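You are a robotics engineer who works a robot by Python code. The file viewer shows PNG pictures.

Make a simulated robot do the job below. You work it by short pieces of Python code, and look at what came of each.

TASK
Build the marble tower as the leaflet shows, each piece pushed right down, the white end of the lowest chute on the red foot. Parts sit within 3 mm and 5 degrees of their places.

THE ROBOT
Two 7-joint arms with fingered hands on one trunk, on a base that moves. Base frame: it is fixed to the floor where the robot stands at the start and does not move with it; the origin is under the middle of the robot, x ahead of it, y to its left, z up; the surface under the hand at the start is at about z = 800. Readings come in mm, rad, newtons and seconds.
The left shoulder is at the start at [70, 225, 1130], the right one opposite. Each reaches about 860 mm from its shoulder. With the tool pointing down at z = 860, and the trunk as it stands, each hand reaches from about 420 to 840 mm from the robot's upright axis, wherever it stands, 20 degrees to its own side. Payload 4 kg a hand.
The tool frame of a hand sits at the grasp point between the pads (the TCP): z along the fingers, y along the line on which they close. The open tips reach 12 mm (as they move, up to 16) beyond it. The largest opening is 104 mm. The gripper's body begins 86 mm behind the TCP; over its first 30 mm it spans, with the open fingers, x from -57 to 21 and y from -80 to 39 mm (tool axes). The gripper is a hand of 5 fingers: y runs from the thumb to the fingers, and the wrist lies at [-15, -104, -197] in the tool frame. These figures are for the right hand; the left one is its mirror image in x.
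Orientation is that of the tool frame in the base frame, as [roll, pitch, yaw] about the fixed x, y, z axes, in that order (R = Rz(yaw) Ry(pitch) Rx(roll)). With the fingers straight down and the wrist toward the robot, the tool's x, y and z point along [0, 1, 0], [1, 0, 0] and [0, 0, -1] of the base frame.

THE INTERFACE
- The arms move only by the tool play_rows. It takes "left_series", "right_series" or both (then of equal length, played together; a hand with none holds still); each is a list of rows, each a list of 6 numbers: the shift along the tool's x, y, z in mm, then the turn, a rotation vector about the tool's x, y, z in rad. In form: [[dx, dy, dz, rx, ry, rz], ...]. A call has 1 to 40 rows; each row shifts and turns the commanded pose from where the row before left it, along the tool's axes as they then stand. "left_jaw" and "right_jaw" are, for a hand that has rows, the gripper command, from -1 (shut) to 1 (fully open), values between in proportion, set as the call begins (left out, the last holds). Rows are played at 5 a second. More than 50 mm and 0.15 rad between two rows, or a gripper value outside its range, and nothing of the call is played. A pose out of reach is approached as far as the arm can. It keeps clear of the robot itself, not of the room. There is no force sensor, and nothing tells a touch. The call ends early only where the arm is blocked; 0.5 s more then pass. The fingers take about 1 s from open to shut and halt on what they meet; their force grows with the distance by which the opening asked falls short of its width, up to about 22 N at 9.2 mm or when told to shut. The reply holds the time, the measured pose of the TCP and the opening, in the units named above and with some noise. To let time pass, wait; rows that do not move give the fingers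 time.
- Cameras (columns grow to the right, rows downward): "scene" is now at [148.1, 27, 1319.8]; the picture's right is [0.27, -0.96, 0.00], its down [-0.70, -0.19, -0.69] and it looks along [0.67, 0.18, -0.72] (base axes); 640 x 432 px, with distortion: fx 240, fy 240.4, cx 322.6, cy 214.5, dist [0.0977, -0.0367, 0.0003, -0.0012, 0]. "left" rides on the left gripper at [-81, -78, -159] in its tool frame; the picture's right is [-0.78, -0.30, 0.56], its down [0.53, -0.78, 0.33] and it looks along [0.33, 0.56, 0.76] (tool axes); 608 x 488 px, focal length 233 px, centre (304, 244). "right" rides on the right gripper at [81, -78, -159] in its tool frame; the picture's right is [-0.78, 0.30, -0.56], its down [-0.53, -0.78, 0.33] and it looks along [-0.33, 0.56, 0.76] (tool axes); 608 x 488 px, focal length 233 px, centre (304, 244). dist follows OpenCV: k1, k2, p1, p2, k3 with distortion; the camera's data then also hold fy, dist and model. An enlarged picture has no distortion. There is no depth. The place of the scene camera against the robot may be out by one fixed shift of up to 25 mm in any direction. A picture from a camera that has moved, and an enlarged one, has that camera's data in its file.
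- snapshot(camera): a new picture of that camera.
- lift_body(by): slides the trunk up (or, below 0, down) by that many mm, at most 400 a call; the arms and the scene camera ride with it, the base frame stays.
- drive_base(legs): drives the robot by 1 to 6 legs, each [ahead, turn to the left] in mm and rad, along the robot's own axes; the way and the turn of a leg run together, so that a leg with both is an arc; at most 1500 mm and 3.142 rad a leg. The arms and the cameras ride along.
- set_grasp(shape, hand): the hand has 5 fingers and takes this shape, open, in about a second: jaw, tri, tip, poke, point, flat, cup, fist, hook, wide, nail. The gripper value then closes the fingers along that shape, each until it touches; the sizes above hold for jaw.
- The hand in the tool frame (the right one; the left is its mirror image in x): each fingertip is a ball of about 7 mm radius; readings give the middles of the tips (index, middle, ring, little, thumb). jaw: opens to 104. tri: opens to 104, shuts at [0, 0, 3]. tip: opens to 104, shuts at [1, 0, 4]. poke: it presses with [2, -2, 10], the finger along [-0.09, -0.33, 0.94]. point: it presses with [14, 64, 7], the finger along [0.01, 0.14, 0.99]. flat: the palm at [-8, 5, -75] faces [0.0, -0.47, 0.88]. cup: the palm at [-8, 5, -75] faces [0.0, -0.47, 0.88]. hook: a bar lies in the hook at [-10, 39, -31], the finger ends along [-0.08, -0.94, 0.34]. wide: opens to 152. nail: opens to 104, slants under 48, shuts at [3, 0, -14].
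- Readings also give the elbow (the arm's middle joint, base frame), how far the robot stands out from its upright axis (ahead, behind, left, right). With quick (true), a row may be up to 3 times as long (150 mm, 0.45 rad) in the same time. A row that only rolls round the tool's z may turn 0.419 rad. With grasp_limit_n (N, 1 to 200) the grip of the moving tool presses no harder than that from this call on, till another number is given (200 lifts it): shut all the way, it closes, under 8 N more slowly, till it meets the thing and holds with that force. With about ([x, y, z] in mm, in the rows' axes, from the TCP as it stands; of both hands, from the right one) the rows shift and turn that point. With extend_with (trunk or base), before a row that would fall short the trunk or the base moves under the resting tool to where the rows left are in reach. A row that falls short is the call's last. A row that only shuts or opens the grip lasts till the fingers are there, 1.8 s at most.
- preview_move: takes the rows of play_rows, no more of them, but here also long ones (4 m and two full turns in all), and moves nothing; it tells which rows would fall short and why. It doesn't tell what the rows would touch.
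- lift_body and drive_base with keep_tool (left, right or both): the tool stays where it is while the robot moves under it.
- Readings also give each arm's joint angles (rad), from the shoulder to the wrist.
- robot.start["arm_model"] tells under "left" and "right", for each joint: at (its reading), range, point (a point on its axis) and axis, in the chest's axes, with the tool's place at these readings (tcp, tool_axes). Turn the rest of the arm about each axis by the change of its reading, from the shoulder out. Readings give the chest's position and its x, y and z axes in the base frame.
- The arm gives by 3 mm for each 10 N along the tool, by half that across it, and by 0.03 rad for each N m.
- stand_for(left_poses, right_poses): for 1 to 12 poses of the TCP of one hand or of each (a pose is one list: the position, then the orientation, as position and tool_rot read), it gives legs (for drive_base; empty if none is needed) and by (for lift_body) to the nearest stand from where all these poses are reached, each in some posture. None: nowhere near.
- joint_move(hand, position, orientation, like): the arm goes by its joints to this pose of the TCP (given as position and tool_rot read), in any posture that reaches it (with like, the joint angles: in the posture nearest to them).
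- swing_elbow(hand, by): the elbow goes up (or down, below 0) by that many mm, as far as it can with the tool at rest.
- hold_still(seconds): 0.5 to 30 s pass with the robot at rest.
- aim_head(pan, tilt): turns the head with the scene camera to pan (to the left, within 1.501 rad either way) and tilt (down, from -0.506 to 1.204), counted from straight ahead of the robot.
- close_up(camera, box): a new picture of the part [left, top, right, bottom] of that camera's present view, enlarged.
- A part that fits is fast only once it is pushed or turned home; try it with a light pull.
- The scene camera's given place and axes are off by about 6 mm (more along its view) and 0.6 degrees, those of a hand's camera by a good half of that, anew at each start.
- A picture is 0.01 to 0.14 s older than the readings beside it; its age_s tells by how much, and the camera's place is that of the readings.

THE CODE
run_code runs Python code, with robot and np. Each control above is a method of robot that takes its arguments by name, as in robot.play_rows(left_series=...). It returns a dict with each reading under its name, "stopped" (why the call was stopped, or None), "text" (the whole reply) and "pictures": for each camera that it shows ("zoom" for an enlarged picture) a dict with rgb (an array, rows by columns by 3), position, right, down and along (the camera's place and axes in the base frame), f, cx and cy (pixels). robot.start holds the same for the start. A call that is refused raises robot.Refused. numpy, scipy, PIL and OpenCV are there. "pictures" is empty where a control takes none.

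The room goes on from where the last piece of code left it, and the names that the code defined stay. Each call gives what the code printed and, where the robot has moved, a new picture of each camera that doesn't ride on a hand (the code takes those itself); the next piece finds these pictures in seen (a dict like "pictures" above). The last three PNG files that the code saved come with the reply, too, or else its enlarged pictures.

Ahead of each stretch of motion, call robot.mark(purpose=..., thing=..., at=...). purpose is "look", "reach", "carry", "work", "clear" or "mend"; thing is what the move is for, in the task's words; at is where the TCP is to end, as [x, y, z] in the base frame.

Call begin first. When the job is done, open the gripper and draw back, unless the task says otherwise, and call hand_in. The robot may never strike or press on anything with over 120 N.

Request:
begin()

```text
The code runs in /workdir/runs/start0.
time_s: 0.0
left_position: [446.1, 349.0, 1030.8]
left_tool_rot: [3.141, 0.0, 1.571]
left_width: 103.9
left_shape: jaw
left_fingertips: [[-5.8, 58.3, 2.8], [10.9, 59.6, 4.3], [27.2, 59.9, 0.4], [43.0, 56.5, -18.6], [-0.1, -60.1, 1.5]]
left_joint angles: [0.609, 1.161, -0.045, 2.224, 1.192, -1.752, 0.62]
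left_elbow: [161.5, 524.3, 1033.6]
right_position: [516.2, -110.8, 1038.8]
right_tool_rot: [-3.141, 0.0, 1.572]
right_width: 103.7
right_shape: jaw
right_fingertips: [[5.5, 57.8, 2.8], [-10.3, 59.4, 3.3], [-27.3, 59.3, 0.4], [-43.1, 57.1, -18.7], [-0.8, -59.1, 2.3]]
right_joint angles: [1.494, 0.635, -1.126, 2.03, -2.096, 1.78, -1.934]
right_elbow: [346.1, -408.2, 1116.5]
trunk travel left (down, up): [-625.0, 315.0]
robot x, y, heading: [1.7, -1.0, 0.0]
stands out: [593.0, 270.0, 607.0, 480.0]
chest position: [0.6, 0.3, 1129.8]
chest axes: [[1.0, 0.0, -0.0002], [0.0, 1.0, -0.0001], [0.0002, 0.0001, 1.0]]
head pan, tilt: [0.269, 0.808]
at 0 s; pictures: scene
```

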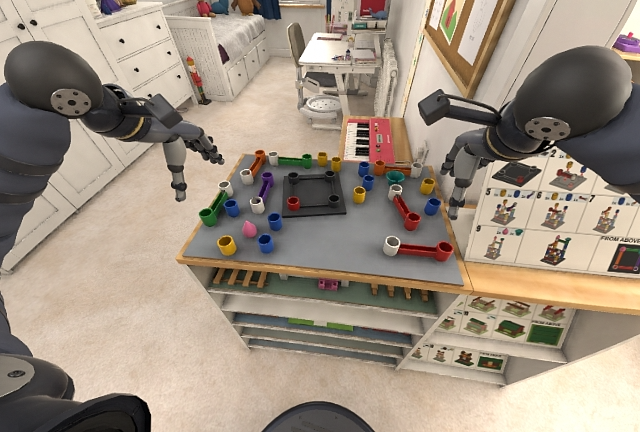

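```python
from PIL import Image
print(robot.start.keys())
p=robot.start['pictures']['scene']
print({k:v for k,v in p.items() if k!='rgb'})
def save(p,name,s=1):
    im=Image.fromarray(p['rgb'])
    if s!=1: im=im.resize((int(im.width*s),int(im.height*s)),Image.LANCZOS)
    im.save(name)
r=robot.close_up(camera='scene',box=[170,130,480,300]); z1=r['pictures']['zoom']; print({k:v for k,v in z1.items() if k!='rgb'},z1['rgb'].shape); save(z1,'a.png')
r=robot.close_up(camera='scene',box=[460,140,640,280]); save(r['pictures']['zoom'],'b.png')
print(robot.start['arm_model'])
```

```text
dict_keys(['stopped', 'text', 'time_s', 'left_position', 'left_tool_rot', 'left_width', 'left_shape', 'left_fingertips', 'left_joint angles', 'left_elbow', 'right_position', 'right_tool_rot', 'right_width', 'right_shape', 'right_fingertips', 'right_joint angles', 'right_elbow', 'trunk travel left (down, up)', 'robot x, y, heading', 'stands out', 'chest position', 'chest axes', 'head pan, tilt', 'pictures', 'arm_model'])
{'position': array([ 148.1,   27. , 1319.8]), 'right': array([ 2.654e-01, -9.641e-01,  1.000e-04]), 'down': array([-0.6973, -0.192 , -0.6906]), 'along': array([ 0.6658,  0.1832, -0.7233]), 'f': 240.0, 'cx': 322.6, 'cy': 214.5, 'fy': 240.4, 'dist': array([ 0.0977, -0.0367,  0.0003, -0.0012,  0.    ]), 'model': 'radial', 'age_s': 0.023}
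{'position': array([ 148.1,   27. , 1319.8]), 'right': array([ 2.654e-01, -9.641e-01,  1.000e-04]), 'down': array([-0.6973, -0.192 , -0.6906]), 'along': array([ 0.6658,  0.1832, -0.7233]), 'f': 511.7, 'cx': 314.5, 'cy': 216.5, 'age_s': 0.023} (435, 640, 3)
{'left': {'at': [0.60982, 1.15977, -0.0459, 2.2232, 1.19119, -1.75231, 0.61959], 'range': [[-1.15192, 2.96706], [-0.40143, 2.56563], [-2.56563, 2.56563], [0.03491, 2.51327], [-2.86234, 2.86234], [-2.00713, 2.00713], [-3.00197, 3.00197]], 'point': [[69.8, 154.9, 0.1], [69.8, 224.9, 0.1], [92.5, 315.6, -32.3], [162.2, 527.1, -97.2], [228.7, 484.7, -33.7], [340.6, 364.3, 98.2], [373.7, 364.3, 54.3]], 'axis': [[0.0, -1.0, -0.0001], [0.8196, -0.0001, 0.5729], [-0.2289, -0.9168, 0.3274], [0.487, -0.399, -0.7769], [-0.5308, 0.5712, -0.6261], [-0.4638, -0.8141, -0.3496], [-0.6019, 0.0, 0.7986]], 'slides': [False, False, False, False, False, False, False], 'tcp': [445.1, 349.3, -99.0], 'tool_axes': [[0.0001, 1.0, 0.0001], [1.0, -0.0001, 0.0001], [0.0001, 0.0001, -1.0]]}, 'right': {'at': [1.494, 0.6353, -1.12504, 2.03017, -2.09631, 1.78093, -1.93452], 'range': [[-1.15192, 2.96706], [-0.40143, 2.56563], [-2.56563, 2.56563], [0.03491, 2.51327], [-2.86234, 2.86234], [-2.00713, 2.00713], [-3.00197, 3.00197]], 'point': [[69.8, -155.1, 0.1], [69.8, -225.1, 0.1], [149.3, -283.9, -6.0], [346.0, -406.4, -12.5], [380.5, -319.9, 27.1], [412.6, -127.3, 106.4], [445.7, -127.3, 62.5]], 'axis': [[0.0, -1.0, -0.0001], [-0.0765, 0.0001, -0.9971], [0.8025, -0.5934, -0.0617], [-0.1861, -0.3472, 0.9192], [0.1522, 0.914, 0.376], [-0.7463, 0.3557, -0.5625], [0.6019, 0.0001, -0.7985]], 'slides': [False, False, False, False, False, False, False], 'tcp': [517.1, -112.2, -90.8], 'tool_axes': [[-0.0001, 1.0, 0.0001], [1.0, 0.0001, 0.0002], [0.0002, 0.0001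, -1.0]]}}
at 0 s; pictures: a.png, b.png
```

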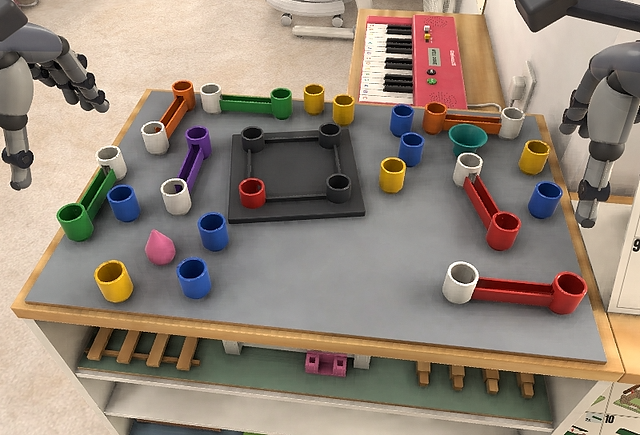

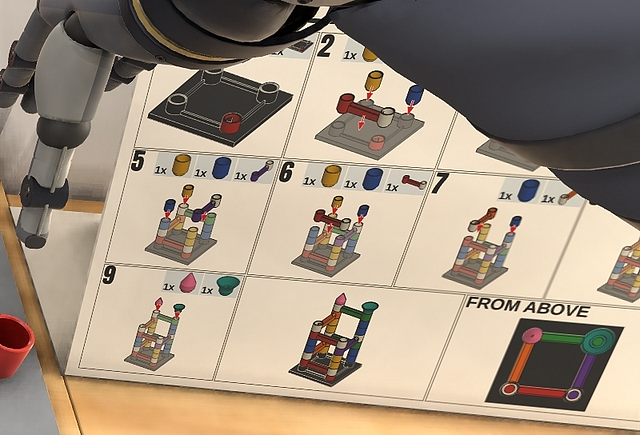

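```python
for c in ['left','right']:
    r=robot.snapshot(camera=c); p=r['pictures'][c]; print({k:v for k,v in p.items() if k!='rgb'}); save(p,c+'.png',1.5)
    globals()['h_'+c]=p
```

```text
{'position': array([ 366.2,  268. , 1190.2]), 'right': array([-0.2972, -0.7754, -0.5572]), 'down': array([-0.7766,  0.5358, -0.3314]), 'along': array([ 0.5556,  0.3343, -0.7614]), 'f': 232.6, 'cx': 304.0, 'cy': 244.0, 'age_s': 0.049}
{'position': array([ 437.7,  -31.1, 1196.8]), 'right': array([ 0.2962, -0.7765,  0.556 ]), 'down': array([-0.777 , -0.5345, -0.3324]), 'along': array([ 0.5554, -0.3336, -0.7618]), 'f': 232.6, 'cx': 304.0, 'cy': 244.0, 'age_s': 0.025}
at 0 s; pictures: left.png, right.png
```

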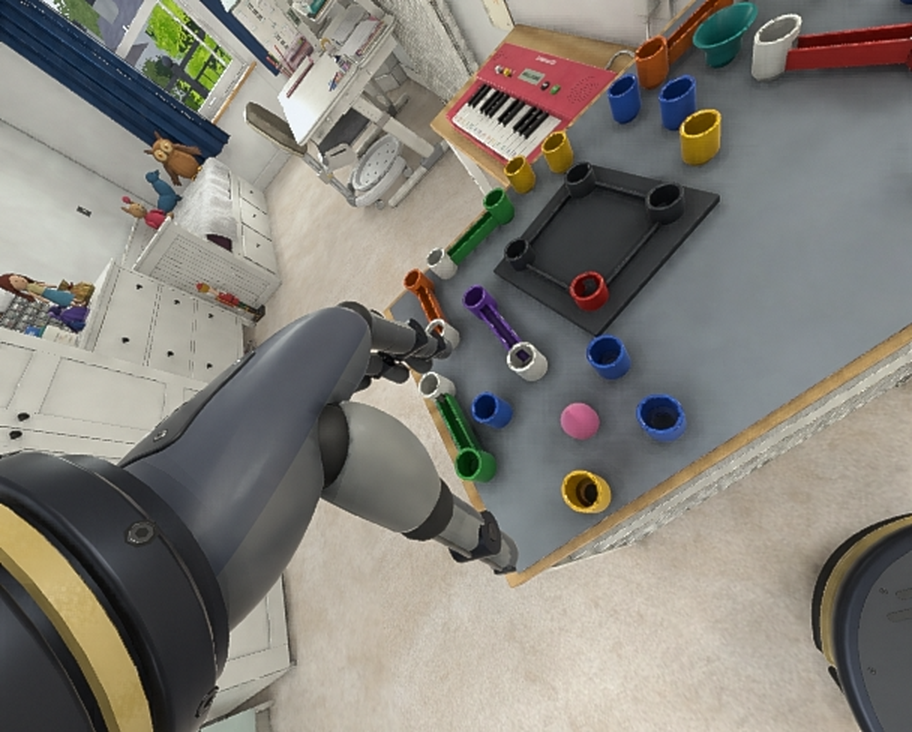

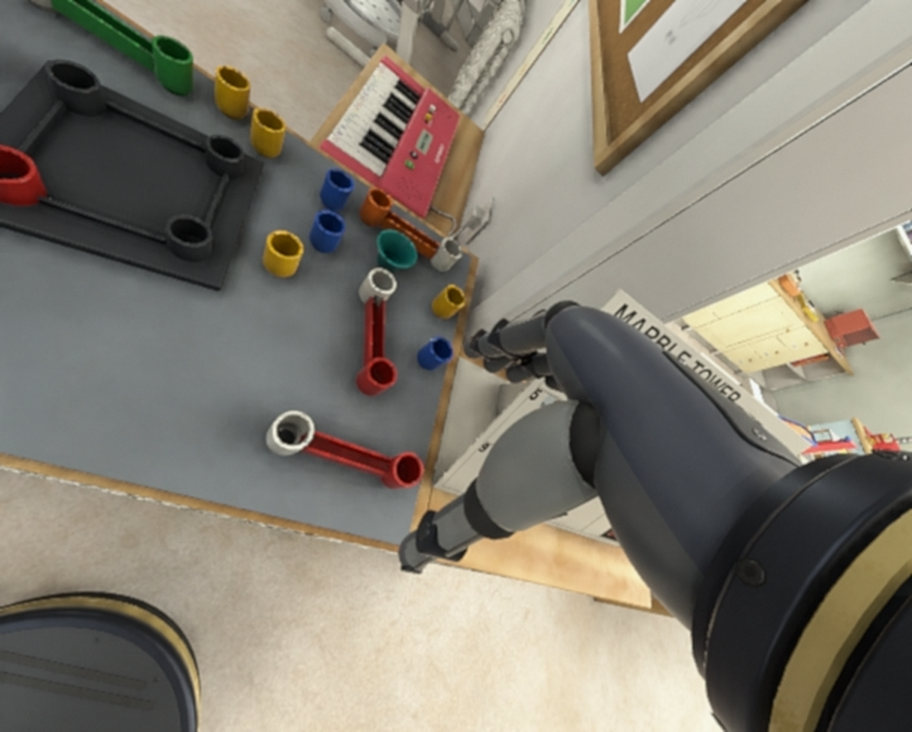

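```python
def zoom(box,name=None,cam='scene',s=1.5):
    r=robot.close_up(camera=cam,box=list(box)); p=r['pictures']['zoom']
    if name: save(p,name,s)
    return p
z=zoom([485,140,591,212],'a.png'); z=zoom([480,180,586,252],'b.png'); z=zoom([534,200,640,272],'c.png')
```

```text
at 0 s; pictures: a.png, b.png, c.png
```

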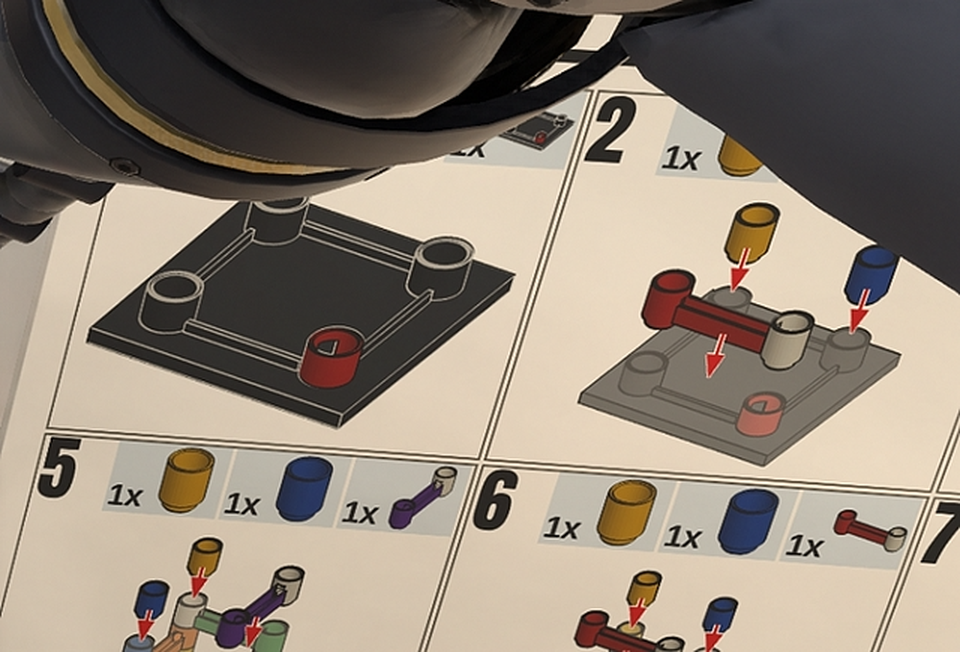

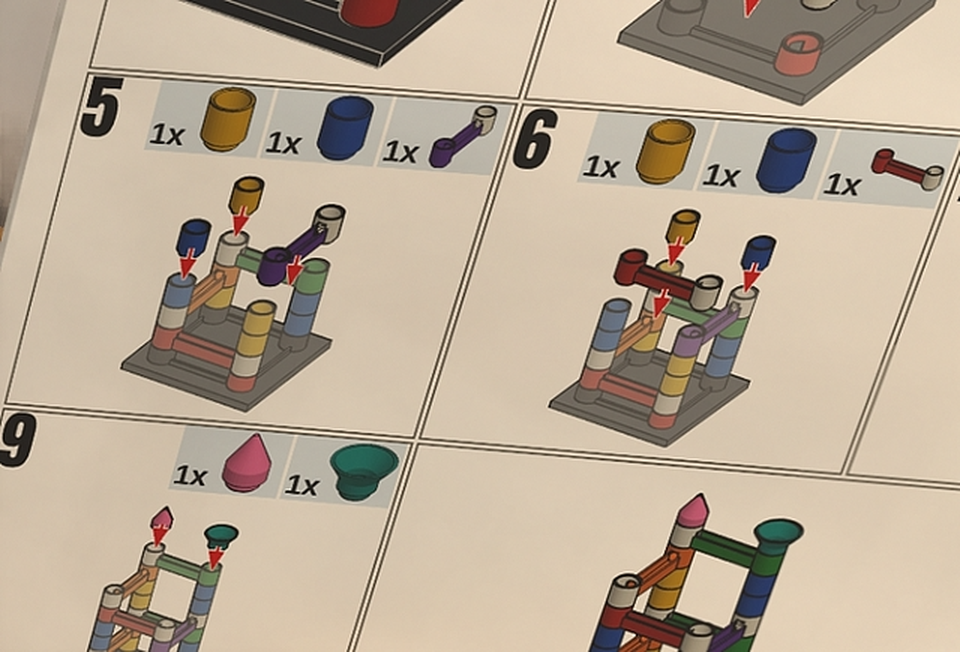

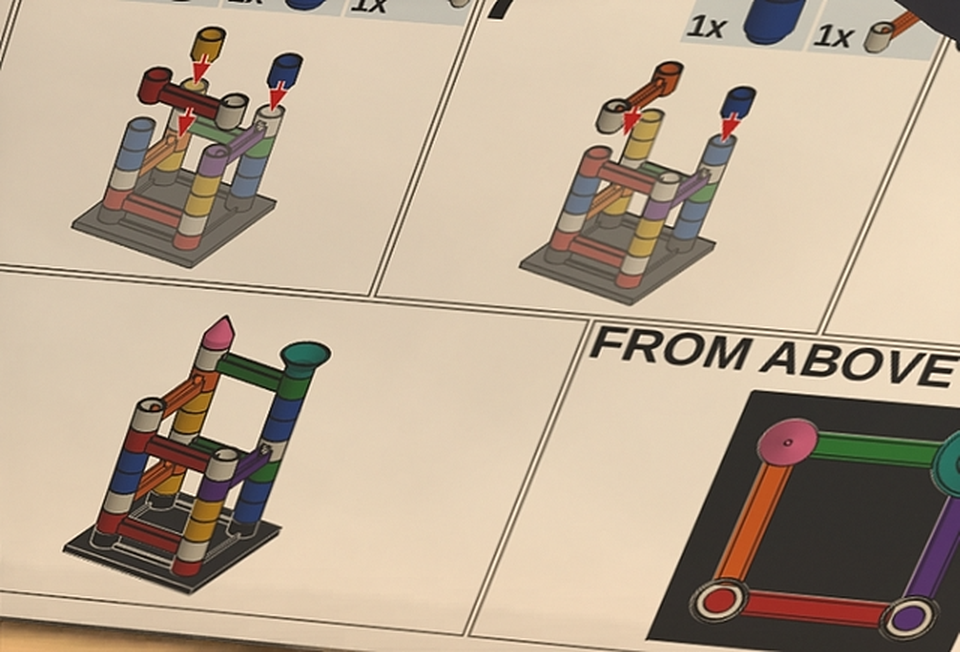

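```python
z=zoom([265,155,371,227],'a.png'); z=zoom([360,200,466,272],'b.png'); z=zoom([190,190,296,262],'c.png')
```

```text
at 0 s; pictures: a.png, b.png, c.png
```

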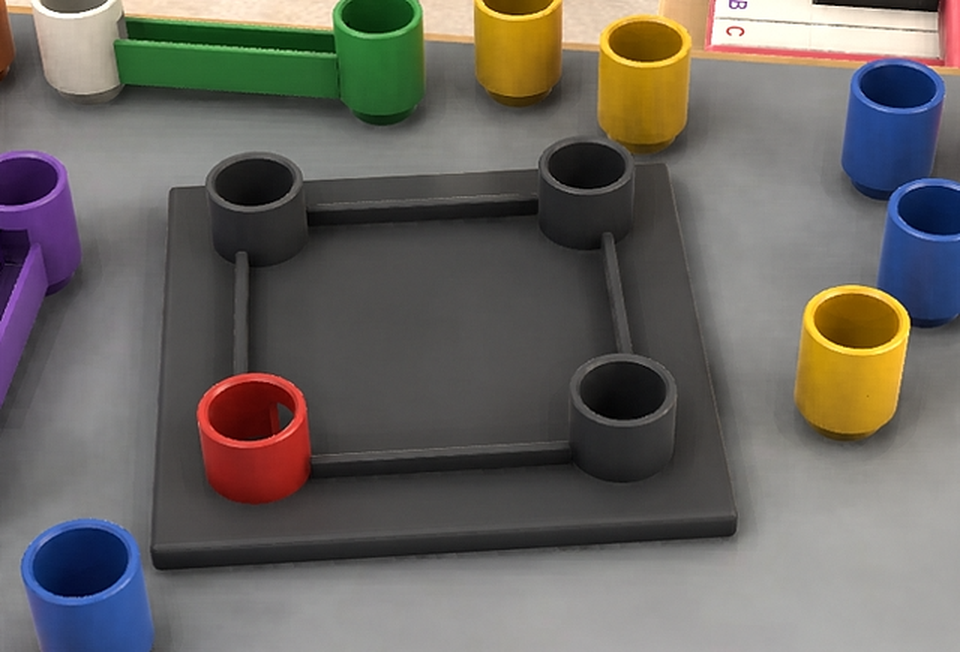

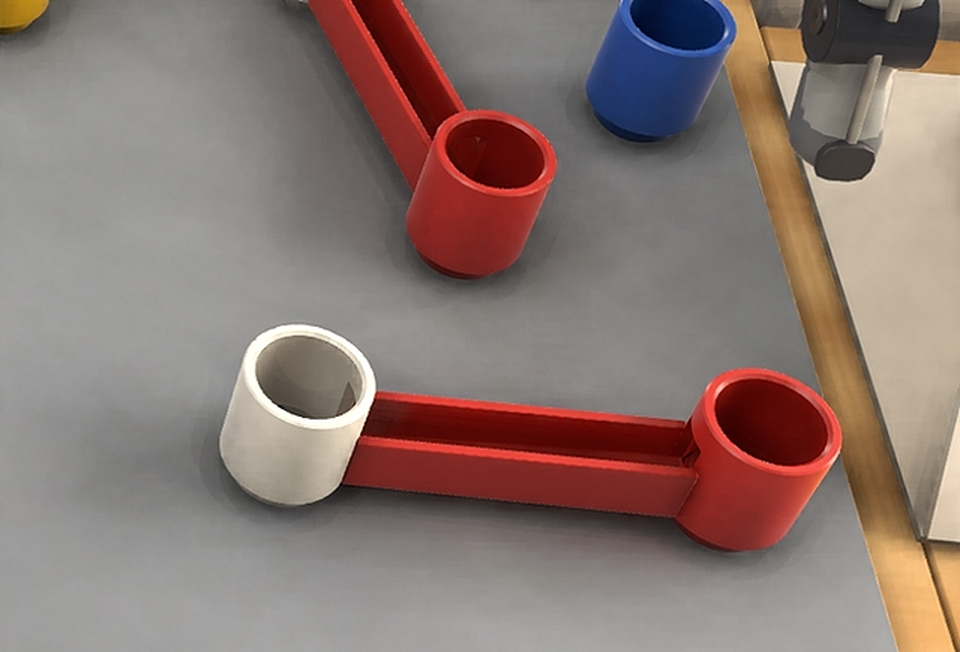

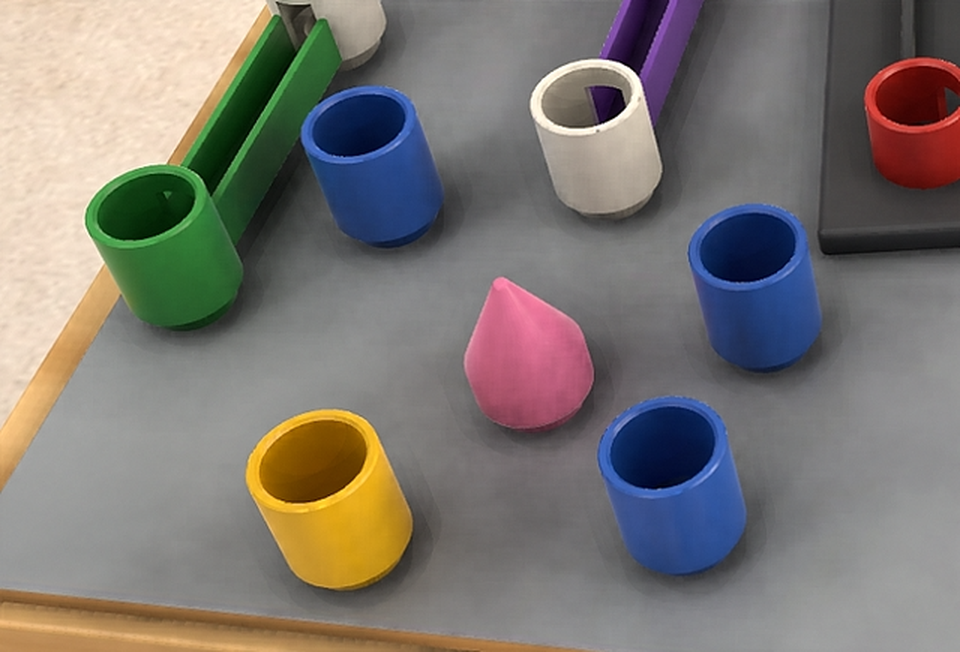

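```python
import cv2
from scipy.optimize import least_squares
from scipy.spatial.transform import Rotation as Rot
np.set_printoptions(precision=2,suppress=True,linewidth=150)
def camR(p):
    M=np.array([p['right'],p['down'],p['along']],float).T
    U,_,Vt=np.linalg.svd(M); return U@Vt
def proj(p,X):
    X=np.atleast_2d(X); c=(X-p['position'])@camR(p)
    x=c[:,0]/c[:,2]; y=c[:,1]/c[:,2]
    if 'dist' in p and p['dist'] is not None:
        k1,k2,p1,p2,k3=p['dist']; r2=x*x+y*y; s=1+k1*r2+k2*r2**2+k3*r2**3
        x,y=x*s+2*p1*x*y+p2*(r2+2*x*x), y*s+p1*(r2+2*y*y)+2*p2*x*y
    return np.c_[p['cx']+p['f']*x,p['cy']+p.get('fy',p['f'])*y]
def ray(p,uv):
    u,v=uv
    if 'dist' in p and p['dist'] is not None:
        K=np.array([[p['f'],0,p['cx']],[0,p.get('fy',p['f']),p['cy']],[0,0,1]])
        x,y=cv2.undistortPoints(np.array([[[u,v]]],float),K,np.array(p['dist']))[0,0]
    else: x,y=(u-p['cx'])/p['f'],(v-p['cy'])/p['f']
    d=camR(p)@np.array([x,y,1]); return d/np.linalg.norm(d)
def onz(p,uv,z):
    d=ray(p,uv); return p['position']+d*(z-p['position'][2])/d[2]
def tri(rs):
    A=np.zeros((3,3));b=np.zeros(3)
    for o,d in rs:
        P=np.eye(3)-np.outer(d,d);A+=P;b+=P@o
    X=np.linalg.solve(A,b); return X,[float(np.linalg.norm(np.cross(X-o,d))) for o,d in rs]
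S=dict(y1=(114,271),b1=(193,269),b2=(213,222),b3=(123,194),G1c=(74,213),G1w=(110,154),Pw=(175,187),Pc=(197,134),O1w=(153,128),O1c=(183,87),G2w=(210,90),G2c=(281,94),y2=(313,90),y3=(343,101),b4=(402,111),b5=(411,140),y4=(393,165),O2c=(435,110),O2w=(513,114),fun=(467,136),R2w=(469,161),R2c=(506,222),y5=(536,148),b6=(547,190),R1w=(462,272),R1c=(571,284),A=(252,186),B=(252,132),C=(330,129),D=(338,181),pink=(155,231))
L=dict(y1=(587,492),b1=(661,414),b2=(606,351),b3=(487,407),G1c=(471,464),G1w=(432,384),Pw=(522,356),Pc=(475,296),O1c=(415,278),G2w=(436,257),G2c=(495,198),y2=(515,165),y3=(555,140),b4=(622,85),b5=(677,89),y4=(702,123),O2c=(652,48),A=(588,287),B=(516,248),C=(579,173),D=(665,196),R2w=(778,29))
Rr=dict(G2c=(172,48),y2=(231,77),y3=(268,120),b4=(339,180),b5=(328,221),y4=(283,245),O2c=(378,199),O2w=(450,246),fun=(397,245),R2w=(380,280),R2c=(380,374),y5=(453,295),b6=(441,348),R1w=(290,430),R1c=(406,469),B=(73,76),C=(225,148),D=(190,231))
P0={}
for k in S:
    rs=[(z1['position'],ray(z1,S[k]))]
    if k in L: rs.append((h_left['position'],ray(h_left,np.array(L[k])/1.5)))
    if k in Rr: rs.append((h_right['position'],ray(h_right,np.array(Rr[k])/1.5)))
    if len(rs)>1:
        X,e=tri(rs); P0[k]=X
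        print(k,X,np.array(e), tri(rs[1:]) if len(rs)==3 else '')
```

```text
y1 [417.12 332.86 874.47] [5.11 5.11] 
b1 [447.09 252.19 867.88] [3.69 3.69] 
b2 [520.46 259.07 866.49] [3.15 3.15] 
b3 [536.77 391.49 865.05] [3.66 3.66] 
G1c [487.04 429.18 870.37] [4.1 4.1] 
G1w [603.6  448.67 865.83] [2.73 2.73] 
Pw [566.95 332.14 864.72] [2.76 2.76] 
Pc [679.32 350.49 865.15] [1.19 1.19] 
O1c [781.76 420.61 868.74] [1.72 1.72] 
G2w [789.65 377.42 866.38] [1.05 1.05] 
G2c [818.65 264.17 857.69] [4.5  2.61 2.38] (array([819.92, 262.85, 855.02]), [0.8157538687496481, 0.815753868749714])
y2 [842.57 216.69 858.93] [4.73 1.66 3.18] (array([844.42, 214.95, 856.21]), [0.2848467630907985, 0.28484676309065615])
y3 [821.99 160.8  861.32] [5.64 1.74 4.05] (array([824.84, 158.28, 857.97]), [0.35500965524257244, 0.3550096552425778])
b4 [818.64  66.54 861.09] [6.53 1.58 5.25] (array([823.44,  62.77, 855.61]), [0.42051349805248867, 0.42051349805260574])
b5 [748.53  43.65 862.64] [6.02 2.6  4.66] (array([752.55,  39.84, 857.02]), [0.8351180530646783, 0.8351180530647426])
y4 [684.23  59.75 863.2 ] [6.56 2.89 5.02] (array([687.46,  56.18, 856.33]), [0.44523914499741285, 0.4452391449975417])
O2c [833.74  18.05 862.74] [6.18 1.81 5.07] (array([839.51,  13.6 , 857.17]), [0.31575446383000344, 0.3157544638298711])
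O2w [842.08 -93.97 872.47] [4.54 4.54] 
fun [816.24 -35.12 837.29] [4.54 4.54] 
R2w [720.57 -39.32 865.  ] [5.97 2.29 5.33] (array([725.91, -45.03, 857.68]), [0.55041119587891, 0.5504111958787665])
R2c [607.7  -88.26 876.93] [6.22 6.22] 
y5 [ 757.7  -123.82  881.08] [5.57 5.57] 
b6 [ 675.31 -136.12  881.3 ] [6.5 6.5] 
R1w [519.12 -43.48 874.66] [6.1 6.1] 
R1c [ 533.33 -154.85  877.89] [4.88 4.88] 
A [596.25 237.03 862.39] [3.5 3.5] 
B [716.97 277.54 851.42] [5.3  1.5  3.95] (array([718.27, 276.9 , 847.1 ]), [0.8140393954179342, 0.8140393954180153])
C [754.68 165.69 852.08] [6.07 2.95 3.92] (array([757.18, 163.64, 847.08]), [0.6455649893728937, 0.6455649893728194])
D [644.08 126.16 852.32] [7.13 3.42 5.16] (array([646.51, 123.36, 845.12]), [0.7414474644127801, 0.7414474644126646])
at 0 s; pictures: none, as the robot has not moved
```

```python
scene0=robot.start['pictures']['scene']
Z={}
def zoom_at(cam,uv,w=None):
    W,H=(640,432) if cam=='scene' else (608,488)
    w=w or W/6; h=w*H/W
    l=np.clip(uv[0]-w/2,0,W-w); t=np.clip(uv[1]-h/2,0,H-h)
    return zoom([float(l),float(t),float(l+w),float(t+h)],cam=cam)
for k in S:
    X=z1['position']+600*ray(z1,S[k]); Z['scene',k]=zoom_at('scene',proj(scene0,X)[0]); Z['scene',k]['d0']=ray(z1,S[k])
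for cam,D,h in (('left',L,h_left),('right',Rr,h_right)):
    for k in D:
        Z[cam,k]=zoom_at(cam,np.array(D[k])/1.5); Z[cam,k]['d0']=ray(h,np.array(D[k])/1.5)
for k in [('scene','A'),('left','A'),('left','b2'),('right','R1w'),('right','D')]:
    print({a:b for a,b in Z[k].items() if a!='rgb'},Z[k]['rgb'].shape)
save(Z['left','b2'],'a.png',1.5);save(Z['right','R1w'],'b.png',1.5);save(Z['right','y4'],'c.png',1.5)
```

```text
{'position': array([ 148.1,   27. , 1319.8]), 'right': array([ 0.27, -0.96,  0.  ]), 'down': array([-0.7 , -0.19, -0.69]), 'along': array([ 0.67,  0.18, -0.72]), 'f': 1453.7, 'cx': 494.9, 'cy': 303.9, 'age_s': 0.023, 'd0': array([ 0.67,  0.31, -0.68])} (435, 640, 3)
{'position': array([ 366.2,  268. , 1190.2]), 'right': array([-0.3 , -0.78, -0.56]), 'down': array([-0.78,  0.54, -0.33]), 'along': array([ 0.56,  0.33, -0.76]), 'f': 1395.0, 'cx': -223.7, 'cy': 559.7, 'age_s': 0.049, 'd0': array([ 0.57, -0.07, -0.82])} (488, 608, 3)
{'position': array([ 366.2,  268. , 1190.2]), 'right': array([-0.3 , -0.78, -0.56]), 'down': array([-0.78,  0.54, -0.33]), 'along': array([ 0.56,  0.33, -0.76]), 'f': 1394.7, 'cx': -295.5, 'cy': 304.0, 'age_s': 0.049, 'd0': array([ 0.42, -0.02, -0.91])} (488, 608, 3)
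{'position': array([ 437.7,  -31.1, 1196.8]), 'right': array([ 0.3 , -0.78,  0.56]), 'down': array([-0.78, -0.53, -0.33]), 'along': array([ 0.56, -0.33, -0.76]), 'f': 1396.3, 'cx': 968.1, 'cy': -12.0, 'age_s': 0.025, 'd0': array([ 0.24, -0.06, -0.97])} (488, 608, 3)
{'position': array([ 437.7,  -31.1, 1196.8]), 'right': array([ 0.3 , -0.78,  0.56]), 'down': array([-0.78, -0.53, -0.33]), 'along': array([ 0.56, -0.33, -0.76]), 'f': 1394.7, 'cx': 1367.2, 'cy': 783.6, 'age_s': 0.025, 'd0': array([ 0.48,  0.35, -0.8 ])} (488, 608, 3)
at 0 s; pictures: a.png, b.png, c.png
```

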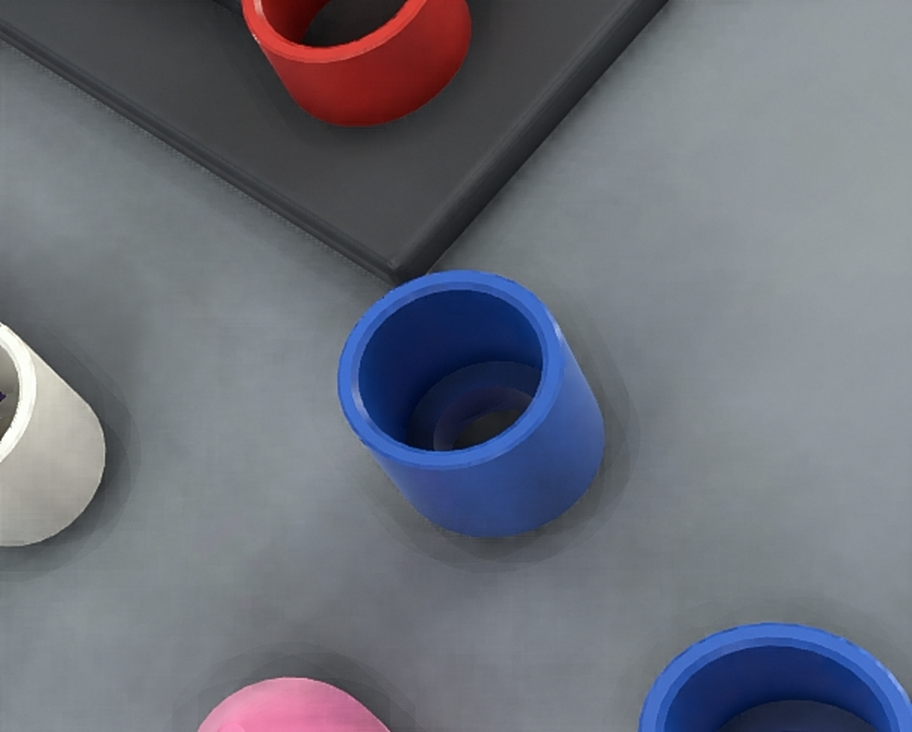

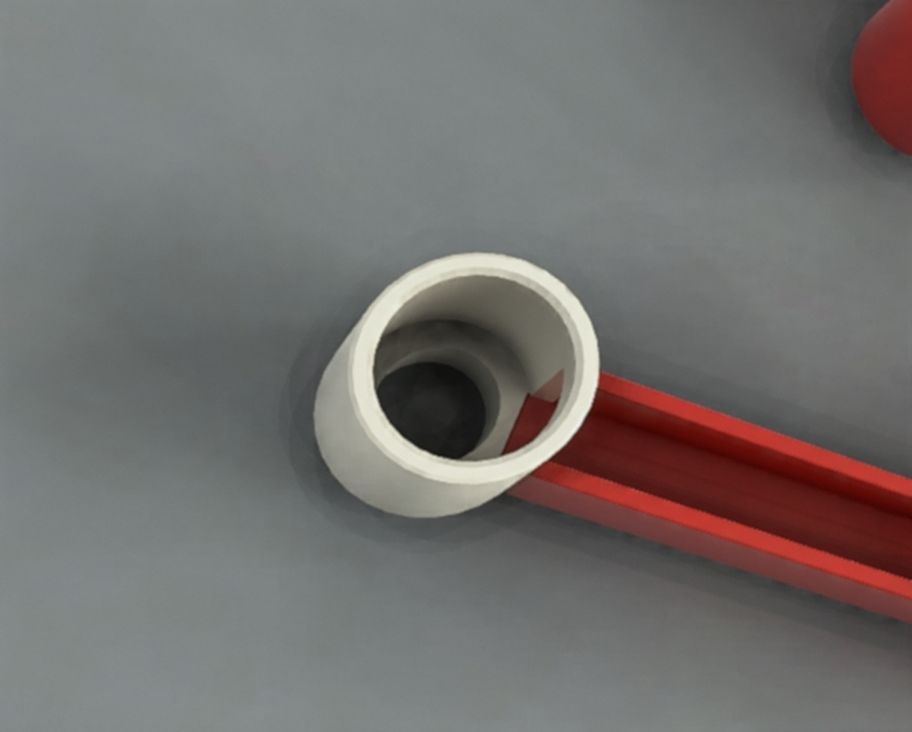

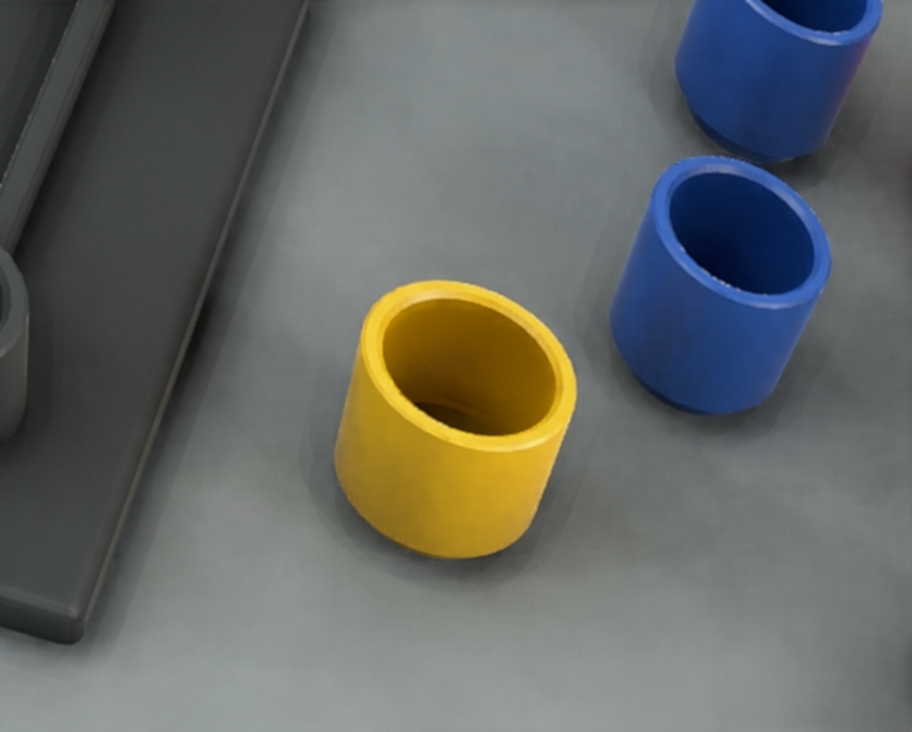

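```python
from scipy.ndimage import map_coordinates, gaussian_filter
def basis(a):
    a=np.array(a,float);a/=np.linalg.norm(a); u=np.cross(a,[0,1,0.]) if abs(a[1])<.9 else np.cross(a,[1,0,0.]); u/=np.linalg.norm(u); return u,np.cross(a,u),a
def cyl_model(p,X,R,r,H,a=(0,0,1),n=40,parts='tsbi'):
    # returns 3D points and 3D tangents of the visible outline
    _,_,a=basis(a); v=p['position']-X; vh=v-a*(v@a); D=np.linalg.norm(vh); e1=vh/D; e2=np.cross(a,e1)
    t0=np.arccos(min(R/D,0.95)); P=[];T=[];K=[]
    def arc(c,rad,ts,k):
        P.append(c+rad*(np.cos(ts)[:,None]*e1+np.sin(ts)[:,None]*e2)); T.append(-np.sin(ts)[:,None]*e1+np.cos(ts)[:,None]*e2); K.extend([k]*len(ts))
    if 't' in parts: arc(X-a*0.5,R-0.1,np.linspace(t0,2*np.pi-t0,n),'t')
    if 'b' in parts: arc(X-a*H,R-0.1,np.linspace(-t0,t0,n),'b')
    if 's' in parts:
        for s in (1,-1):
            hs=np.linspace(2,H-2,n//2); P.append(X+R*(np.cos(t0)*e1+s*np.sin(t0)*e2)-hs[:,None]*a); T.append(np.tile(a,(len(hs),1))); K.extend(['s']*len(hs))
    if 'i' in parts: arc(X-a*0.8,r,np.linspace(0,2*np.pi,2*n,endpoint=False),'i')
    return np.vstack(P),np.vstack(T),np.array(K)
def prep(p,sig=1.0):
    key='g%.1f'%sig
    if key not in p:
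        im=np.sqrt(p['rgb'].astype(float)+4)*16
        p[key]=[(gaussian_filter(im[...,c],sig,order=(0,1)),gaussian_filter(im[...,c],sig,order=(1,0))) for c in range(3)]
    return p[key]
def gnorm(p,uv,nn,sig=1.0):
    g=prep(p,sig); s=0; co=[uv[...,1]-PIX,uv[...,0]-PIX]
    for gx,gy in g:
        s=s+(map_coordinates(gx,co,order=1)*nn[...,0]+map_coordinates(gy,co,order=1)*nn[...,1])**2
    return np.sqrt(s)
PIX=0.0
def uvn(p,P,T):
    uv=proj(p,P); t=proj(p,P+T*0.1)-uv; t/=np.linalg.norm(t,axis=1)[:,None]; return uv,np.c_[t[:,1],-t[:,0]]
def edges(p,uv,nn,w,sig=1.0):
    s=np.arange(-w,w+.01,0.25); G=gnorm(p,uv[:,None]+s[None,:,None]*nn[:,None],nn[:,None],sig)
    i=np.argmax(G*np.exp(-0.5*(s/(w*1.0))**2),1); 
    for _ in range(6):
        ar=np.arange(len(i)); ip=np.minimum(i+1,len(s)-1); im=np.maximum(i-1,0)
        i=np.where(G[ar,ip]>G[ar,i],ip,np.where(G[ar,im]>G[ar,i],im,i))
    g=G[np.arange(len(i)),i]; ok=(i>0)&(i<len(s)-1)&(g>1.5)
    return uv+s[i][:,None]*nn,ok,g
def fit_cyl(p,X0,R=19,r=15.5,H=38,a=(0,0,1),search=20,free='dHr',parts='tsbi',dsearch=(0.94,0.97,1,1.03,1.06),mask=None):
    X=np.array(X0,float); best=(-1,None); Rc=camR(p)
    if search:
        g=np.arange(-search,search+1,2.); dd=np.stack(np.meshgrid(g,g),-1).reshape(-1,2)
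        for ds in (dsearch if 'd' in free else (1,)):
            Xs=p['position']+(X-p['position'])*ds
            P,T,K=cyl_model(p,Xs,R,r,H,a,20,parts.replace('b','')); uv,nn=uvn(p,P,T)
            sc=np.minimum(gnorm(p,uv[None]+dd[:,None],nn[None],2.0),8).mean(1); j=sc.argmax()
            if sc[j]>best[0]:
                d=ray(p,proj(p,Xs)[0]+dd[j]); best=(sc[j],p['position']+d*np.linalg.norm(Xs-p['position']))
        X=best[1]
    d=(X-p['position']);d/=np.linalg.norm(d); u,v,_=basis(d); X1=X.copy(); au,av,a0=basis(a)
    def unpack(q):
        aa=a0+(au*q[5]+av*q[6])*0.01 if 'a' in free else a0
        return X1+u*q[0]+v*q[1]+(d*q[2] if 'd' in free else 0), r+(q[3] if 'r' in free else 0), H+(q[4] if 'H' in free else 0), aa/np.linalg.norm(aa)
    q=np.zeros(7)
    for w in (7,4,3,2.5):
        Xq,rq,Hq,aq=unpack(q); P,T,K=cyl_model(p,Xq,R,rq,Hq,aq,40,parts); uv,nn=uvn(p,P,T); e,ok,g=edges(p,uv,nn,w)
        if mask is not None: ok&=mask(P,K)
        def f(q):
            Xq,rq,Hq,aq=unpack(q); P,T,K=cyl_model(p,Xq,R,rq,Hq,aq,40,parts)
            return np.r_[((proj(p,P)-e)*nn).sum(1)[ok],q*0.01]
        s=least_squares(f,q,loss='cauchy',f_scale=0.7); q=s.x
    Xq,rq,Hq,aq=unpack(q); res=f(q)[:-7]
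    return dict(X=Xq,r=rq,H=Hq,a=aq,R=R,inl=float((abs(res)<1).sum()/len(ok)),uv=proj(p,Xq)[0],dist=np.linalg.norm(Xq-p['position']),parts=parts)
def tile(p,F,sz=200,s=1):
    im=np.ascontiguousarray(p['rgb']).copy(); P,T,K=cyl_model(p,F['X'],F['R'],F['r'],F['H'],F['a'],24,F['parts'])
    uv=proj(p,P); c=(uv.max(0)+uv.min(0))/2; w=(uv.max(0)-uv.min(0)).max()*1.3; k=sz/w
    M=np.array([[k,0,sz/2-k*c[0]],[0,k,sz/2-k*c[1]]]); o=cv2.warpAffine(im,M,(sz,sz),flags=cv2.INTER_AREA)
    for x in uv@M[:,:2].T+M[:,2]: cv2.circle(o,(int(x[0]*16),int(x[1]*16)),12,(255,0,255),-1,cv2.LINE_AA,4)
    return o
def sheet(ts,name,cols=6):
    while len(ts)%cols: ts=ts+[np.zeros_like(ts[0])]
    Image.fromarray(np.vstack([np.hstack(ts[i:i+cols]) for i in range(0,len(ts),cols)])).save(name)
F={}
for cam in ('scene','left','right'):
    ts=[]
    for (c,k),p in Z.items():
        if c!=cam or k in('pink','fun'): continue
        ft=k in 'ABCD'; zt=(846 if ft else 856)+(12 if cam=='scene' else 0)
        X0=p['position']+p['d0']*(zt-p['position'][2])/p['d0'][2]
        F[c,k]=f=fit_cyl(p,X0,H=29 if ft else 38); t=tile(p,f); cv2.putText(t,k,(3,15),0,.5,(0,255,0)); ts.append(t)
        print(c,k,f['X'],'r %.2f H %.2f inl %.2f'%(f['r'],f['H'],f['inl']))
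    sheet(ts,cam+'.png')
```

```text
scene y1 [459.65 380.04 806.43] r 15.34 H 38.78 inl 0.98
scene b1 [492.6  283.69 805.21] r 15.37 H 38.87 inl 0.97
scene b2 [540.99 268.91 846.58] r 15.79 H 39.63 inl 0.54
scene b3 [594.85 444.74 802.18] r 15.42 H 42.89 inl 0.89
scene G1c [539.07 489.25 805.39] r 15.32 H 38.82 inl 0.93
scene G1w [665.06 505.2  809.15] r 15.22 H 43.15 inl 0.81
scene Pw [622.82 371.95 807.78] r 15.31 H 38.76 inl 0.99
scene Pc [759.97 398.68 801.21] r 15.53 H 42.81 inl 0.81
scene O1w [746.69 471.59 807.11] r 17.61 H 40.86 inl 0.69
scene O1c [888.17 487.06 798.58] r 15.53 H 39.90 inl 0.89
scene G2w [882.   426.77 805.97] r 15.35 H 39.07 inl 0.83
scene G2c [907.19 299.38 802.27] r 15.53 H 44.59 inl 0.83
scene y2 [941.44 246.74 798.95] r 15.55 H 39.76 inl 0.88
scene y3 [925.08 186.01 796.74] r 15.70 H 40.20 inl 0.89
scene b4 [915.26  77.76 800.59] r 15.54 H 39.89 inl 0.90
scene b5 [832.62  50.29 804.44] r 15.38 H 39.38 inl 0.90
scene y4 [756.88  69.49 807.4 ] r 15.32 H 38.85 inl 0.95
scene O2c [937.85  22.41 800.92] r 15.53 H 39.76 inl 0.89
scene O2w [ 938.57 -105.68  812.47] r 15.22 H 38.55 inl 0.93
scene R2w [803.56 -43.44 806.35] r 17.75 H 41.11 inl 0.60
scene R2c [678.01 -98.71 810.66] r 15.25 H 38.47 inl 0.99
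scene y5 [ 856.69 -143.8   810.96] r 15.21 H 38.63 inl 0.99
scene b6 [ 774.89 -161.92  797.55] r 15.61 H 43.94 inl 0.81
scene R1w [573.84 -48.4  808.17] r 15.34 H 38.65 inl 0.99
scene R1c [ 592.23 -177.12  808.79] r 15.32 H 40.78 inl 0.82
scene A [659.99 265.02 801.84] r 15.30 H 27.76 inl 0.99
scene B [786.76 310.87 798.8 ] r 15.37 H 28.32 inl 0.89
scene C [822.43 186.1  805.8 ] r 15.12 H 27.49 inl 0.88
scene D [709.88 144.02 797.05] r 15.38 H 32.18 inl 0.82
left y1 [423.63 351.14 828.74] r 15.25 H 38.65 inl 1.00
left b1 [454.97 253.9  828.04] r 15.29 H 39.40 inl 1.00
left b2 [536.27 261.28 827.89] r 15.26 H 38.90 inl 0.98
left b3 [555.11 411.17 827.39] r 15.29 H 38.81 inl 0.99
left G1c [502.89 459.09 827.26] r 15.32 H 38.77 inl 0.94
left G1w [631.51 476.76 827.6 ] r 15.28 H 38.91 inl 0.88
left Pw [586.67 342.21 828.36] r 15.24 H 38.76 inl 1.00
left Pc [717.61 363.63 825.16] r 15.32 H 39.27 inl 0.94
left O1c [844.71 449.08 821.98] r 15.35 H 39.63 inl 0.85
left G2w [841.72 392.97 826.92] r 15.15 H 38.90 inl 0.88
left G2c [867.95 264.16 821.02] r 15.41 H 39.88 inl 0.84
left y2 [900.11 209.36 818.28] r 15.47 H 40.28 inl 0.93
left y3 [868.3  151.06 826.91] r 15.15 H 38.81 inl 0.93
left b4 [866.92  44.05 824.09] r 15.22 H 39.25 inl 0.91
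left b5 [788.48  18.77 826.14] r 15.17 H 39.00 inl 0.85
left y4 [716.23  39.65 827.78] r 15.19 H 38.67 inl 0.98
left O2c [885.44  -8.48 826.59] r 15.13 H 38.82 inl 0.94
left A [623.56 235.84 821.35] r 15.18 H 27.61 inl 0.99
left B [747.17 279.14 819.66] r 15.19 H 27.91 inl 0.93
left C [789.67 156.79 820.14] r 15.15 H 27.88 inl 0.92
left D [667.78 113.24 819.8 ] r 15.23 H 27.93 inl 0.94
left R2w [758.09 -72.63 827.39] r 15.17 H 38.71 inl 0.90
right G2c [858.14 290.96 821.88] r 15.24 H 39.32 inl 0.94
right y2 [886.68 237.16 822.02] r 15.26 H 39.37 inl 0.94
right y3 [863.71 175.04 825.49] r 15.14 H 38.82 inl 0.98
right b4 [865.68  71.25 820.3 ] r 15.34 H 39.82 inl 0.92
right b5 [784.93  43.24 824.67] r 15.18 H 39.13 inl 0.93
right y4 [712.52  62.31 826.43] r 15.18 H 38.88 inl 0.97
right O2c [890.36  16.48 818.79] r 15.37 H 40.05 inl 0.82
right O2w [ 895.88 -112.59  829.31] r 15.03 H 38.50 inl 0.90
right R2w [753.26 -49.57 828.59] r 15.10 H 38.43 inl 0.91
right R2c [ 637.05 -105.58  828.09] r 15.14 H 38.18 inl 1.00
right y5 [ 813.89 -150.49  828.24] r 15.08 H 38.59 inl 0.99
right b6 [ 720.8  -165.81  823.04] r 15.27 H 39.55 inl 0.93
right R1w [531.61 -54.99 827.89] r 15.17 H 38.39 inl 0.98
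right R1c [ 549.96 -183.27  828.07] r 15.16 H 38.31 inl 0.88
right B [741.65 302.39 817.75] r 15.17 H 28.02 inl 0.92
right C [784.65 179.55 819.12] r 15.10 H 27.63 inl 0.93
right D [662.82 135.87 819.17] r 15.17 H 27.80 inl 0.97
at 0 s; pictures: scene.png, left.png, right.png
```

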